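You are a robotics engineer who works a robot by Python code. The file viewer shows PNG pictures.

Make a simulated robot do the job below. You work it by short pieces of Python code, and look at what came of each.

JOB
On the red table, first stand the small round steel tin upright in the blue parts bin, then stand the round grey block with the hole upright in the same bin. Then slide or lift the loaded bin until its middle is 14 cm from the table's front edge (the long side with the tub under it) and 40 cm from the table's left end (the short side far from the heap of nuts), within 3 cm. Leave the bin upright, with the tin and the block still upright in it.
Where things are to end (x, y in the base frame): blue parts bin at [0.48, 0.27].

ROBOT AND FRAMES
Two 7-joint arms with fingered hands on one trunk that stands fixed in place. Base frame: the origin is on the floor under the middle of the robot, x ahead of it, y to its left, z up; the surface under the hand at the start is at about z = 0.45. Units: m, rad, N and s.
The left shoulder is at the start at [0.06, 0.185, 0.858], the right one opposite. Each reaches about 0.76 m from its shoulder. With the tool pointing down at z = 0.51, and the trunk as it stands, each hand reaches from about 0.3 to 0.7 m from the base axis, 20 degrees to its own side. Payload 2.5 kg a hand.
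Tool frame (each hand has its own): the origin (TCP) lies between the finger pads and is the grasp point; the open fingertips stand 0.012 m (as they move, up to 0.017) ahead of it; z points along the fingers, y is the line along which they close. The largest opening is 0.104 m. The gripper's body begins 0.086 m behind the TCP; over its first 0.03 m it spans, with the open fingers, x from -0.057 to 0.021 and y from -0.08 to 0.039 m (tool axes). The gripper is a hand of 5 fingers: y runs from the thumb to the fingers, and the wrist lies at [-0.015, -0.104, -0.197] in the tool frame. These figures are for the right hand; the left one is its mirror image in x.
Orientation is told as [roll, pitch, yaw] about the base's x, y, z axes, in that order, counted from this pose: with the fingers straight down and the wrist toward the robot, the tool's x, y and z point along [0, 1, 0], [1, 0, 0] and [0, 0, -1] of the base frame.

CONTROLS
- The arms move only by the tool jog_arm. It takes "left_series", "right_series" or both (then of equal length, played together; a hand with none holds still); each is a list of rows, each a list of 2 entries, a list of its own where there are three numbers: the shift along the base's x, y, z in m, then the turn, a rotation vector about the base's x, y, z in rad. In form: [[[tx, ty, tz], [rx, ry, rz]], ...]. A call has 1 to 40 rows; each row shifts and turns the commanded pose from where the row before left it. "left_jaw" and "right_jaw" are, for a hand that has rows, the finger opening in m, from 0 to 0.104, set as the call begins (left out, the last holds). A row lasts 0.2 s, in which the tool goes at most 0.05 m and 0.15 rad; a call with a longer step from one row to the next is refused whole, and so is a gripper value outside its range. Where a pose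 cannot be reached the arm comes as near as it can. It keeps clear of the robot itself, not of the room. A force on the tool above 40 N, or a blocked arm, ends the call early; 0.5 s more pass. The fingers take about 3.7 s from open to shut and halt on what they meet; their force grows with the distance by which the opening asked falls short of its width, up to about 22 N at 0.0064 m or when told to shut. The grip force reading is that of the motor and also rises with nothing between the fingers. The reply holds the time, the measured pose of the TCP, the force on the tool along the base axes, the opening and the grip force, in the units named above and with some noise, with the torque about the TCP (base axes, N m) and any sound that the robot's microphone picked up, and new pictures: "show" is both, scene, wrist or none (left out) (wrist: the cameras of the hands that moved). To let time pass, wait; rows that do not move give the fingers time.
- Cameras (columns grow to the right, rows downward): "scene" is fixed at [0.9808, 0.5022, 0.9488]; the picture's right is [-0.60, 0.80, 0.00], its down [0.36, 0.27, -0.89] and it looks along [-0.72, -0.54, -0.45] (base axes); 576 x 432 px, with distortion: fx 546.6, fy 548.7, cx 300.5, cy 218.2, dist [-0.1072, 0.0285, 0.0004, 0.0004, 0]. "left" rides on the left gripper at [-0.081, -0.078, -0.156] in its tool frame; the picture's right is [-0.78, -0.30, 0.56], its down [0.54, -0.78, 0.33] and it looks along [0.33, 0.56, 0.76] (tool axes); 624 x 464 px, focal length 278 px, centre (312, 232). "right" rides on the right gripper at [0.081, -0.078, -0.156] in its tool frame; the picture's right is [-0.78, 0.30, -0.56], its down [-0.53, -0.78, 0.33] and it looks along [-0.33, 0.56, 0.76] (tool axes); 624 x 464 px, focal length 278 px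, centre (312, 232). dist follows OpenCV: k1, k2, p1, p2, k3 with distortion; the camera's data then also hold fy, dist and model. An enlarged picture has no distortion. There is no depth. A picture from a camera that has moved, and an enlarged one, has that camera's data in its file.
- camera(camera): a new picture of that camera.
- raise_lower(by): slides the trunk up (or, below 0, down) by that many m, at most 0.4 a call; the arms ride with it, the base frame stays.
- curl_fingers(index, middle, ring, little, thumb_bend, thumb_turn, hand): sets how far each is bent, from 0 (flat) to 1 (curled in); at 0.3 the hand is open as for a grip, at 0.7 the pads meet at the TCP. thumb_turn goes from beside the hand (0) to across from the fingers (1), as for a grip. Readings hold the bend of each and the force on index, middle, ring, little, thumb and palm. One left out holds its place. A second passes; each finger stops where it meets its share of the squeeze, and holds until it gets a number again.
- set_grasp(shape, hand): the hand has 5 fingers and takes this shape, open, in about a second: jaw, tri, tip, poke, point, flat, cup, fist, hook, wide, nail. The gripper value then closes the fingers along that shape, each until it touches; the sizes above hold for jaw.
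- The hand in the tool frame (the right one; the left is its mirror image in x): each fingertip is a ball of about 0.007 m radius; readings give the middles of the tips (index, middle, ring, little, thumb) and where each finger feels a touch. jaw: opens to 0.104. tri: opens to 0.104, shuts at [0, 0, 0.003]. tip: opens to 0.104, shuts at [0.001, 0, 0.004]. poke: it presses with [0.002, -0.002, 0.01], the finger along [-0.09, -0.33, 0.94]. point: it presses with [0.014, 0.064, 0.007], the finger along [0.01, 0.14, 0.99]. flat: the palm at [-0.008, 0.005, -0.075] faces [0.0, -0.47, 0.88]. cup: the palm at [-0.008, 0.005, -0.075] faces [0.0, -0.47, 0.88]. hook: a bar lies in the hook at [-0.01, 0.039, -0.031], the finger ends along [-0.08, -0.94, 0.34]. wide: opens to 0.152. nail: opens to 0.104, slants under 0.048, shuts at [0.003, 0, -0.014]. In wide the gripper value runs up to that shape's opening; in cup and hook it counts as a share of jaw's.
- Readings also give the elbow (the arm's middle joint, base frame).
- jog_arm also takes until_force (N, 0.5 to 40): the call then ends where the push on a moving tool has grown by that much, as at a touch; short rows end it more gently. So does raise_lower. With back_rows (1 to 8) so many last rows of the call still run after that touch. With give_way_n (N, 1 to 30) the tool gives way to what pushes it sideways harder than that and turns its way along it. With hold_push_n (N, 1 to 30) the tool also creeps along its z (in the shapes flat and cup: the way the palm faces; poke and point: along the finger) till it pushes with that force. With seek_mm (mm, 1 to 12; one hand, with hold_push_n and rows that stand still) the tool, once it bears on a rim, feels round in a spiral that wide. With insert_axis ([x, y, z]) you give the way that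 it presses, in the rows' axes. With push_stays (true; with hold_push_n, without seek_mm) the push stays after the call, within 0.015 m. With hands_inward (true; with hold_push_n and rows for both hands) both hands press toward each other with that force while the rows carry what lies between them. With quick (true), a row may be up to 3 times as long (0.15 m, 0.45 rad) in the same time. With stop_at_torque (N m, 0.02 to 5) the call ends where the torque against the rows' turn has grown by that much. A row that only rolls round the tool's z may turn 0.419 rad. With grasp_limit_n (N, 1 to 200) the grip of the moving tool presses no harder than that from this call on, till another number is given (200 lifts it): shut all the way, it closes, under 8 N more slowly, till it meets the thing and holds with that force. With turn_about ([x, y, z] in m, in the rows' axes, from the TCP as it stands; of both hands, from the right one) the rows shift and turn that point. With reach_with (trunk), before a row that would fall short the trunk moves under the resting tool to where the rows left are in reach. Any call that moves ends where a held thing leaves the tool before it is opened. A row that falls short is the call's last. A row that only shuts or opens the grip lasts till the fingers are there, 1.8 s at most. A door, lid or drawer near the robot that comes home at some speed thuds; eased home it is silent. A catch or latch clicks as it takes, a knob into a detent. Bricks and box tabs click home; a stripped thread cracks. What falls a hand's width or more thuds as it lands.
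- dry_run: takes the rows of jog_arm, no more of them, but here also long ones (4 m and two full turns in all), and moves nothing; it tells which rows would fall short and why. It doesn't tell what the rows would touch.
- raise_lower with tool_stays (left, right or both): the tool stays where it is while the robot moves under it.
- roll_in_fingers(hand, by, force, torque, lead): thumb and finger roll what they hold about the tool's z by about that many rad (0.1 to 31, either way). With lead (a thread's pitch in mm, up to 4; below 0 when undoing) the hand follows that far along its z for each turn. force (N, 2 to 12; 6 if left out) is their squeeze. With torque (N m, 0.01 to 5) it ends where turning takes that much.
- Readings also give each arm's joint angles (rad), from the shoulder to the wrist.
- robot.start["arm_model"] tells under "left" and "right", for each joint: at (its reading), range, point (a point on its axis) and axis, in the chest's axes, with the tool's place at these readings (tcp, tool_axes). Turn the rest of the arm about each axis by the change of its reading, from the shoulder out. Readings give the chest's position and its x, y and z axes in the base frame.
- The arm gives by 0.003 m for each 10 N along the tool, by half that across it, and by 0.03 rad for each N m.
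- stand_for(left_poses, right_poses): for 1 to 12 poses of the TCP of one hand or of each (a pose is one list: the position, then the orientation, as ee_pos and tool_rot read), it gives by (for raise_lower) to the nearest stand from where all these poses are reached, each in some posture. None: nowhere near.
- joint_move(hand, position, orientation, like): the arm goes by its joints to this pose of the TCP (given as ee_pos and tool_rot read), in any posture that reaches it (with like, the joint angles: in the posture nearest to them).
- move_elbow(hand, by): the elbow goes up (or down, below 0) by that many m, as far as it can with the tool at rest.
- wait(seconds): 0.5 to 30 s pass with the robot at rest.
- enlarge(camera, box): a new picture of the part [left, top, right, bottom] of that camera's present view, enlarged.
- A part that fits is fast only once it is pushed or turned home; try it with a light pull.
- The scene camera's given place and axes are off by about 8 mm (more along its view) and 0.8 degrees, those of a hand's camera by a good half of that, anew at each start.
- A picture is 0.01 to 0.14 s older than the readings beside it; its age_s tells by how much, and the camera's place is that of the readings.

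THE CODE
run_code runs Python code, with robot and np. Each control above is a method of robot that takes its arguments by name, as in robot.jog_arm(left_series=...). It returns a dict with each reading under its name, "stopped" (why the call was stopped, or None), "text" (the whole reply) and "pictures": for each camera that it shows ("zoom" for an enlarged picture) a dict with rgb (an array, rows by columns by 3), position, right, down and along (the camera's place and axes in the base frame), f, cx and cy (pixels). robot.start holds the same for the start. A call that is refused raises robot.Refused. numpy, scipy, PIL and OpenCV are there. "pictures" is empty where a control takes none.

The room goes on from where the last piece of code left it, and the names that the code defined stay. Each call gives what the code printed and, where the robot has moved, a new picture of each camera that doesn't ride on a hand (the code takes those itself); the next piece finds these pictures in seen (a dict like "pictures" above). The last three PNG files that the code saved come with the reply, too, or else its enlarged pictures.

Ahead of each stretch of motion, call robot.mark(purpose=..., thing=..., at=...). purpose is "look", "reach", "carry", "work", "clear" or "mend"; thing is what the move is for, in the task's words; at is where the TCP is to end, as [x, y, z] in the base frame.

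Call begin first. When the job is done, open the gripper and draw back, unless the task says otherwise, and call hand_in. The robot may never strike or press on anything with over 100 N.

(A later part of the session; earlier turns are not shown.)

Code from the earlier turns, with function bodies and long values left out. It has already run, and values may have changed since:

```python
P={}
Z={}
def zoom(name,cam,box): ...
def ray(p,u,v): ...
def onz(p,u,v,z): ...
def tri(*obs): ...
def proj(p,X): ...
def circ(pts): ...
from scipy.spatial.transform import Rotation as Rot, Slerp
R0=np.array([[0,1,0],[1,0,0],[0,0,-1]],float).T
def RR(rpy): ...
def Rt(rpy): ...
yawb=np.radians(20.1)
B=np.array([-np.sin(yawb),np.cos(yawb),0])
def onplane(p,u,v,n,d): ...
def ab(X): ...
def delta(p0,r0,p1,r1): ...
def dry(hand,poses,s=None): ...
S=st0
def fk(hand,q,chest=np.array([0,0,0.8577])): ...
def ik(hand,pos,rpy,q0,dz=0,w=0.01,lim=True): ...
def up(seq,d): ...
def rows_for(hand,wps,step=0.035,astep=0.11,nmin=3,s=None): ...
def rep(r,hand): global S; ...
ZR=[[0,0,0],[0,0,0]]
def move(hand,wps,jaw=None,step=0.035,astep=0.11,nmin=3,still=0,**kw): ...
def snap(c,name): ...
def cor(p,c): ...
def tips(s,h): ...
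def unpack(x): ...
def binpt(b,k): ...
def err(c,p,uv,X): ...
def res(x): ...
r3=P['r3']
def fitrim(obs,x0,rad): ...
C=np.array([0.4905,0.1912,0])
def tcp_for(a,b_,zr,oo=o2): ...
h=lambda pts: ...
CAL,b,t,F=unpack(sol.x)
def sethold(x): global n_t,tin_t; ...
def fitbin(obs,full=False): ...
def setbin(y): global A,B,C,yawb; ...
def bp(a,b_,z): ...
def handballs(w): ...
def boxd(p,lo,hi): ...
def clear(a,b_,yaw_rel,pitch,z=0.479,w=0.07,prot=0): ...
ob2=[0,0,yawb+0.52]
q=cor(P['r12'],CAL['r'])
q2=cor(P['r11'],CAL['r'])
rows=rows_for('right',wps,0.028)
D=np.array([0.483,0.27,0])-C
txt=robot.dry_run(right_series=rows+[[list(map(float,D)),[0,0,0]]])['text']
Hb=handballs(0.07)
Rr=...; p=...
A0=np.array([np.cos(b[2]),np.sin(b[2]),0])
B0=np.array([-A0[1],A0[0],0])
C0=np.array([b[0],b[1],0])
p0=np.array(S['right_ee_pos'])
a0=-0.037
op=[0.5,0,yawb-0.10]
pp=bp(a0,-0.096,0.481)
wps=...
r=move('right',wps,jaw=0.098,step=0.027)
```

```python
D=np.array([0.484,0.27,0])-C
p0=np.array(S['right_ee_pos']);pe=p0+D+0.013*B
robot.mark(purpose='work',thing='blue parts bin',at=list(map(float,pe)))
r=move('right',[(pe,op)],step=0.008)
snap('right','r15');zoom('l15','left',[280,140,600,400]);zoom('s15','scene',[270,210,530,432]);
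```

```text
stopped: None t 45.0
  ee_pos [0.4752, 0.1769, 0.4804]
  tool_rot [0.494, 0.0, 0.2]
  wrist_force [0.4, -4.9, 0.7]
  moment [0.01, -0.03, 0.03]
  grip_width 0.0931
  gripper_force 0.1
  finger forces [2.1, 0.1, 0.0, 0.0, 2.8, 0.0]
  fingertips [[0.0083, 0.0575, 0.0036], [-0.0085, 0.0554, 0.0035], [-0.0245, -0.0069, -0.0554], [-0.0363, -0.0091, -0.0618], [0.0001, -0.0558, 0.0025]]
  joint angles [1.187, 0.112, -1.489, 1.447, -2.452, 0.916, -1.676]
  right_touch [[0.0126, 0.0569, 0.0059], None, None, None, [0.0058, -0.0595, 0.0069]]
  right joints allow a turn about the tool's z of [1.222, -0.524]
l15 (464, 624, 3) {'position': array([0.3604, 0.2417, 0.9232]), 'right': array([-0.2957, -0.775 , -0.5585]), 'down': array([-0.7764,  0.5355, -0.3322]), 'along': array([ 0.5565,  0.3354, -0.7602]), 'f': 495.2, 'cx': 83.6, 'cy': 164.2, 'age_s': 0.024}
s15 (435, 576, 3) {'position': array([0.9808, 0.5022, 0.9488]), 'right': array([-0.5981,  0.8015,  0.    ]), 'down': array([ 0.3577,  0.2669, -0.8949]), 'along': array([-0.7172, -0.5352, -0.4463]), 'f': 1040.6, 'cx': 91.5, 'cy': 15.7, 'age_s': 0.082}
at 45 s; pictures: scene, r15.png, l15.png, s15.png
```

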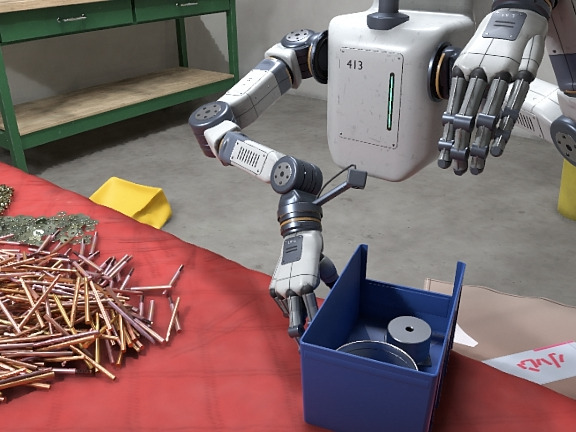

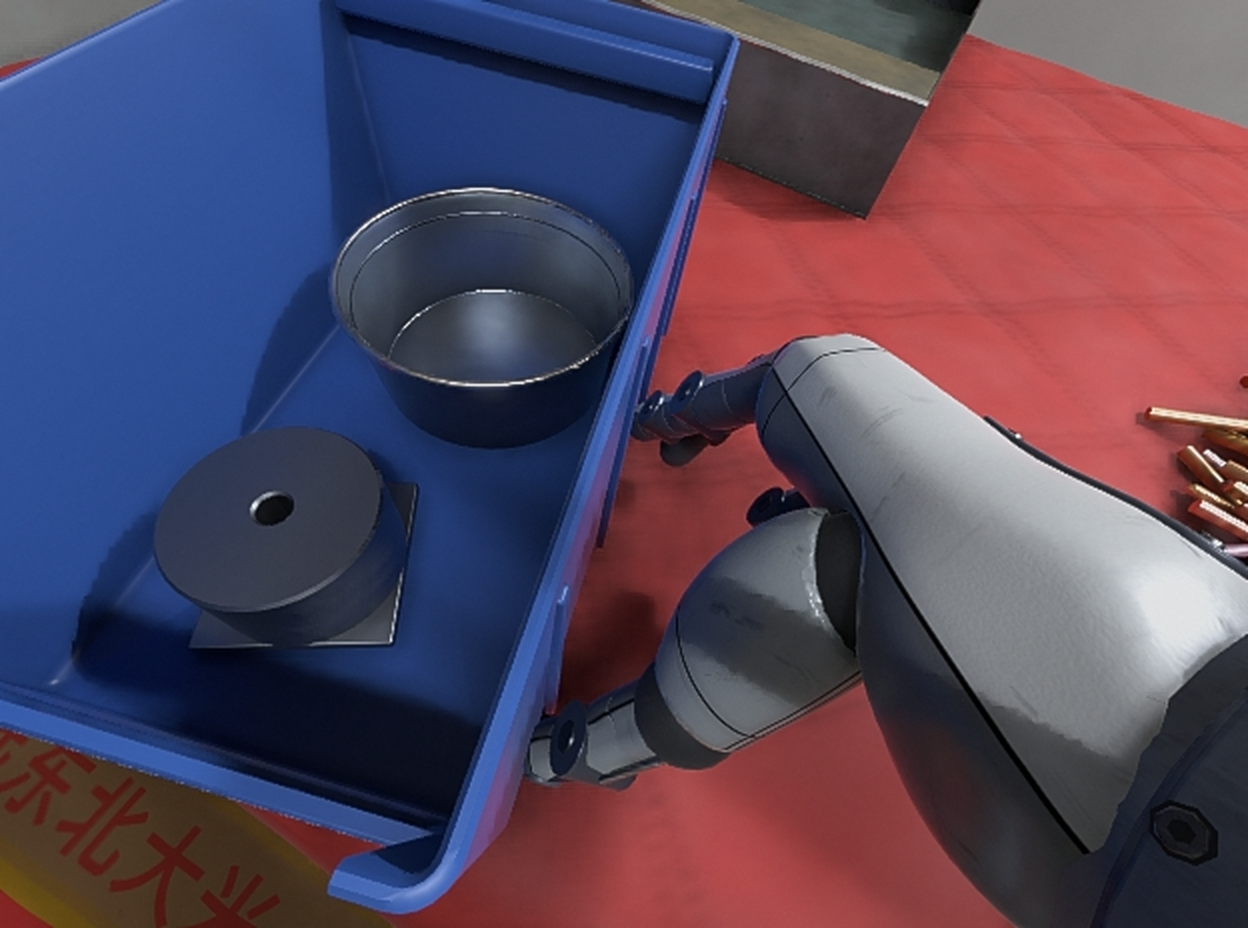

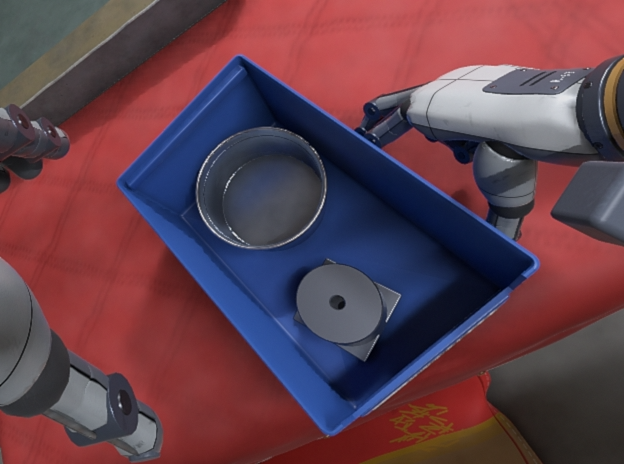

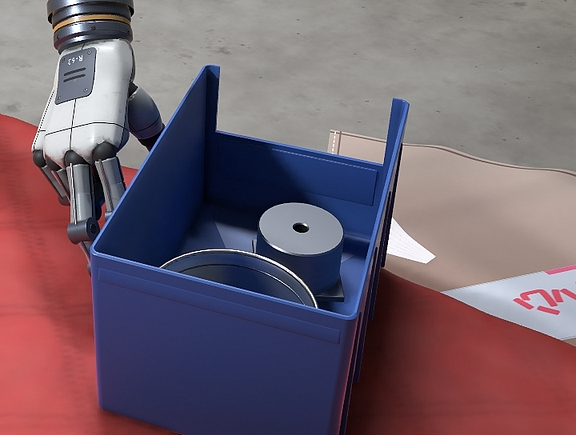

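```python
l15=Z['l15'];s15=Z['s15'];r15=P['r15']
y,e=fitbin([('s',s15,(90,250),(1,-1,1)),('s',s15,(355,320),(1,1,1)),('s',s15,(409,101),(-1,1,1)),('s',s15,(206,65),(-1,-1,1)),('l',l15,(239,54),(1,-1,1)),('l',l15,(116,183),(1,1,1)),('l',l15,(329,437),(-1,1,1)),('l',l15,(541,263),(-1,-1,1)),('r',r15,(369.5,18),(1,-1,1))]);print(y,e);setbin(y)
x,e=fitrim([('r',r15,h([(329,290),(350,236),(410,197),(480,186),(560,203),(618,246),(634,295),(600,352),(545,381),(485,388),(420,380),(360,343)])),('l',l15,[(195,190),(208,155),(238,133),(270,126),(305,140),(327,180),(315,220),(285,244),(250,249),(212,230)]),('s',s15,[(162,266),(190,253),(230,249),(275,262),(305,283),(318,305)])],[0.54,0.28,0.505],t[3]);print('tin',x,e,ab(x[:3]))
print('block',ab(tri((cor(r15,CAL['r']),135.5,254),(cor(l15,CAL['l']),337,302),(cor(s15,CAL['s']),300,227))[0]))
if np.hypot(y[0]-0.483,y[1]-0.27)<0.012:
    p0=np.array(S['right_ee_pos']);pe=np.array([0.48,0.03,0.63])
    robot.mark(purpose='clear',thing='blue parts bin',at=list(map(float,pe)))
    r=move('right',[(p0-0.035*B+[0,0,0.012],op),(pe,[0.15,0,0.2])],jaw=0.104,step=0.028)
    snap('left','l16');snap('right','r16')
```

```text
[0.4867 0.2674 0.2595] 1.1307399022813238
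tin [ 0.5411  0.2748  0.5055  0.0102 -0.0143] 0.9270774643823232 [ 0.0545 -0.0068  0.5055]
block [-0.0532  0.017   0.4966]
stopped: None t 47.5
  ee_pos [0.4783, 0.0342, 0.6311]
  tool_rot [0.156, -0.003, 0.203]
  wrist_force [0.9, 0.3, 0.1]
  moment [-0.01, 0.03, -0.03]
  grip_width 0.101
  gripper_force 0.0
  finger forces [0.1, 0.1, 0.0, 0.0, 0.1, 0.0]
  fingertips [[0.008, 0.0564, 0.0042], [-0.0086, 0.0594, 0.004], [-0.0245, -0.0069, -0.0554], [-0.0363, -0.0091, -0.0618], [-0.0002, -0.0597, 0.002]]
  joint angles [1.614, 0.422, -1.384, 1.777, -2.032, 1.374, -1.923]
  right joints allow a turn about the tool's z of [1.92, -0.698]
at 48 s; pictures: scene, l16.png, r16.png
```

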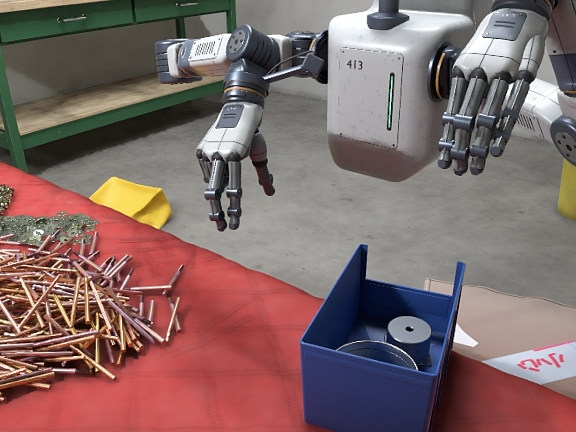

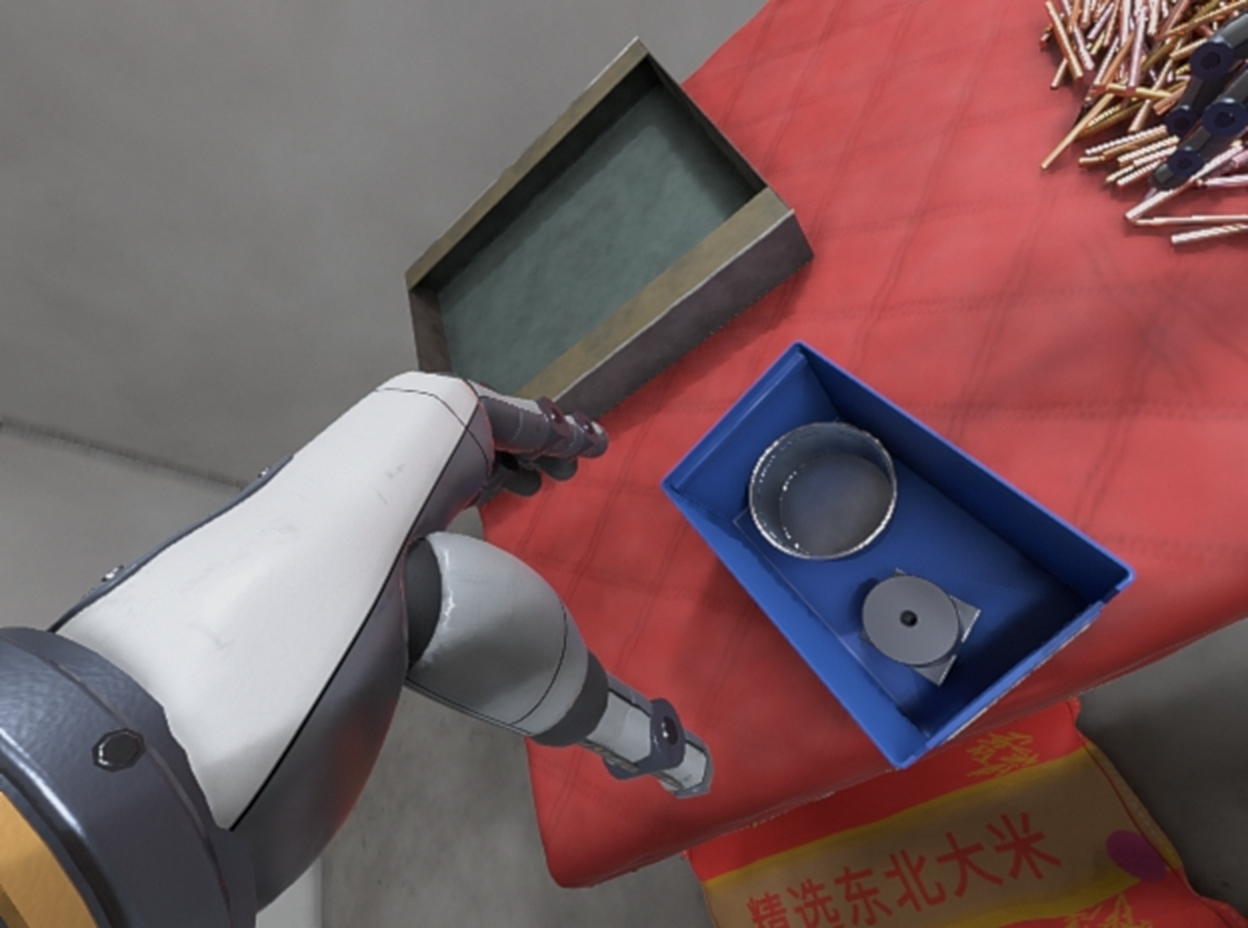

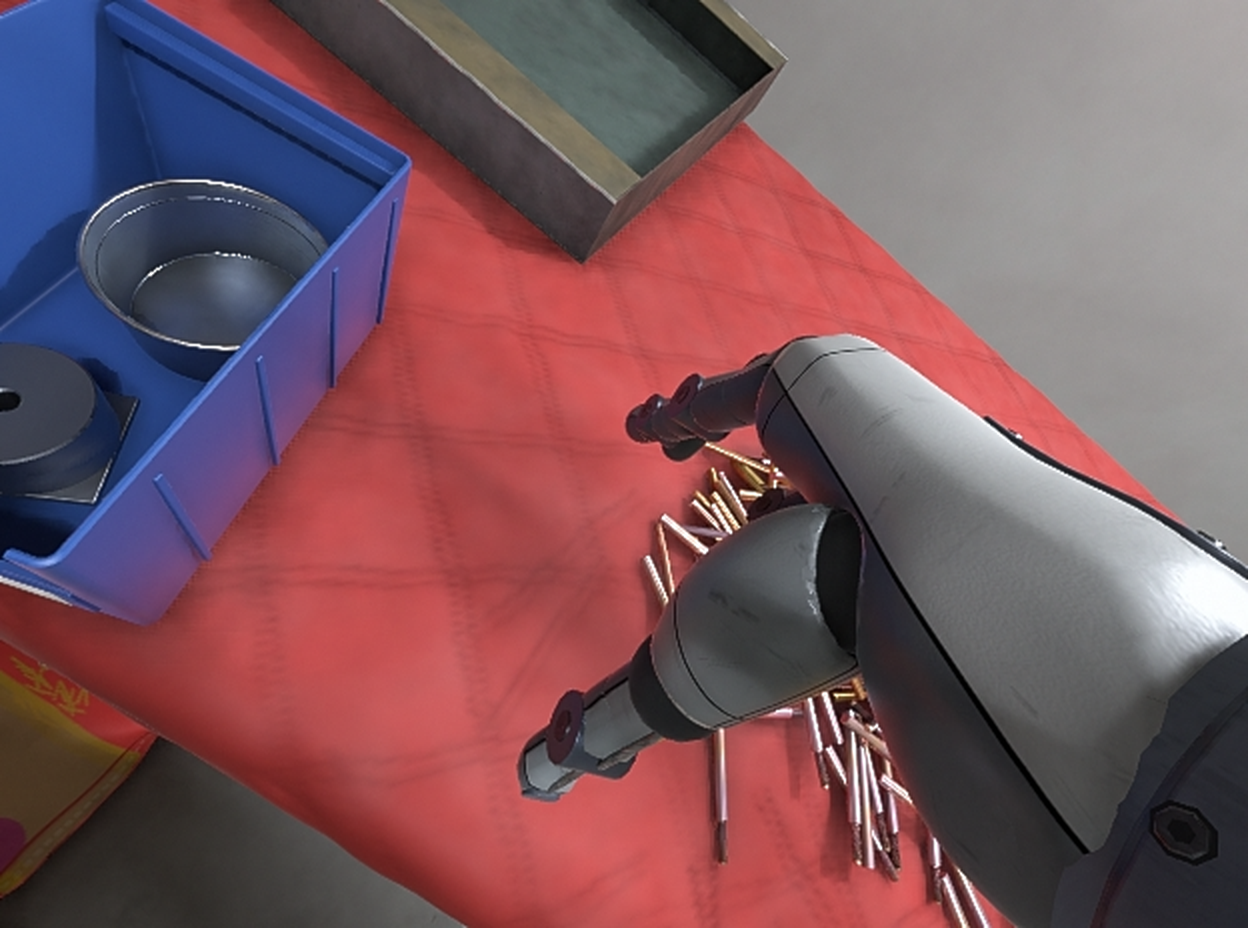

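Request:
hand_in()

```text
Handed in.
```

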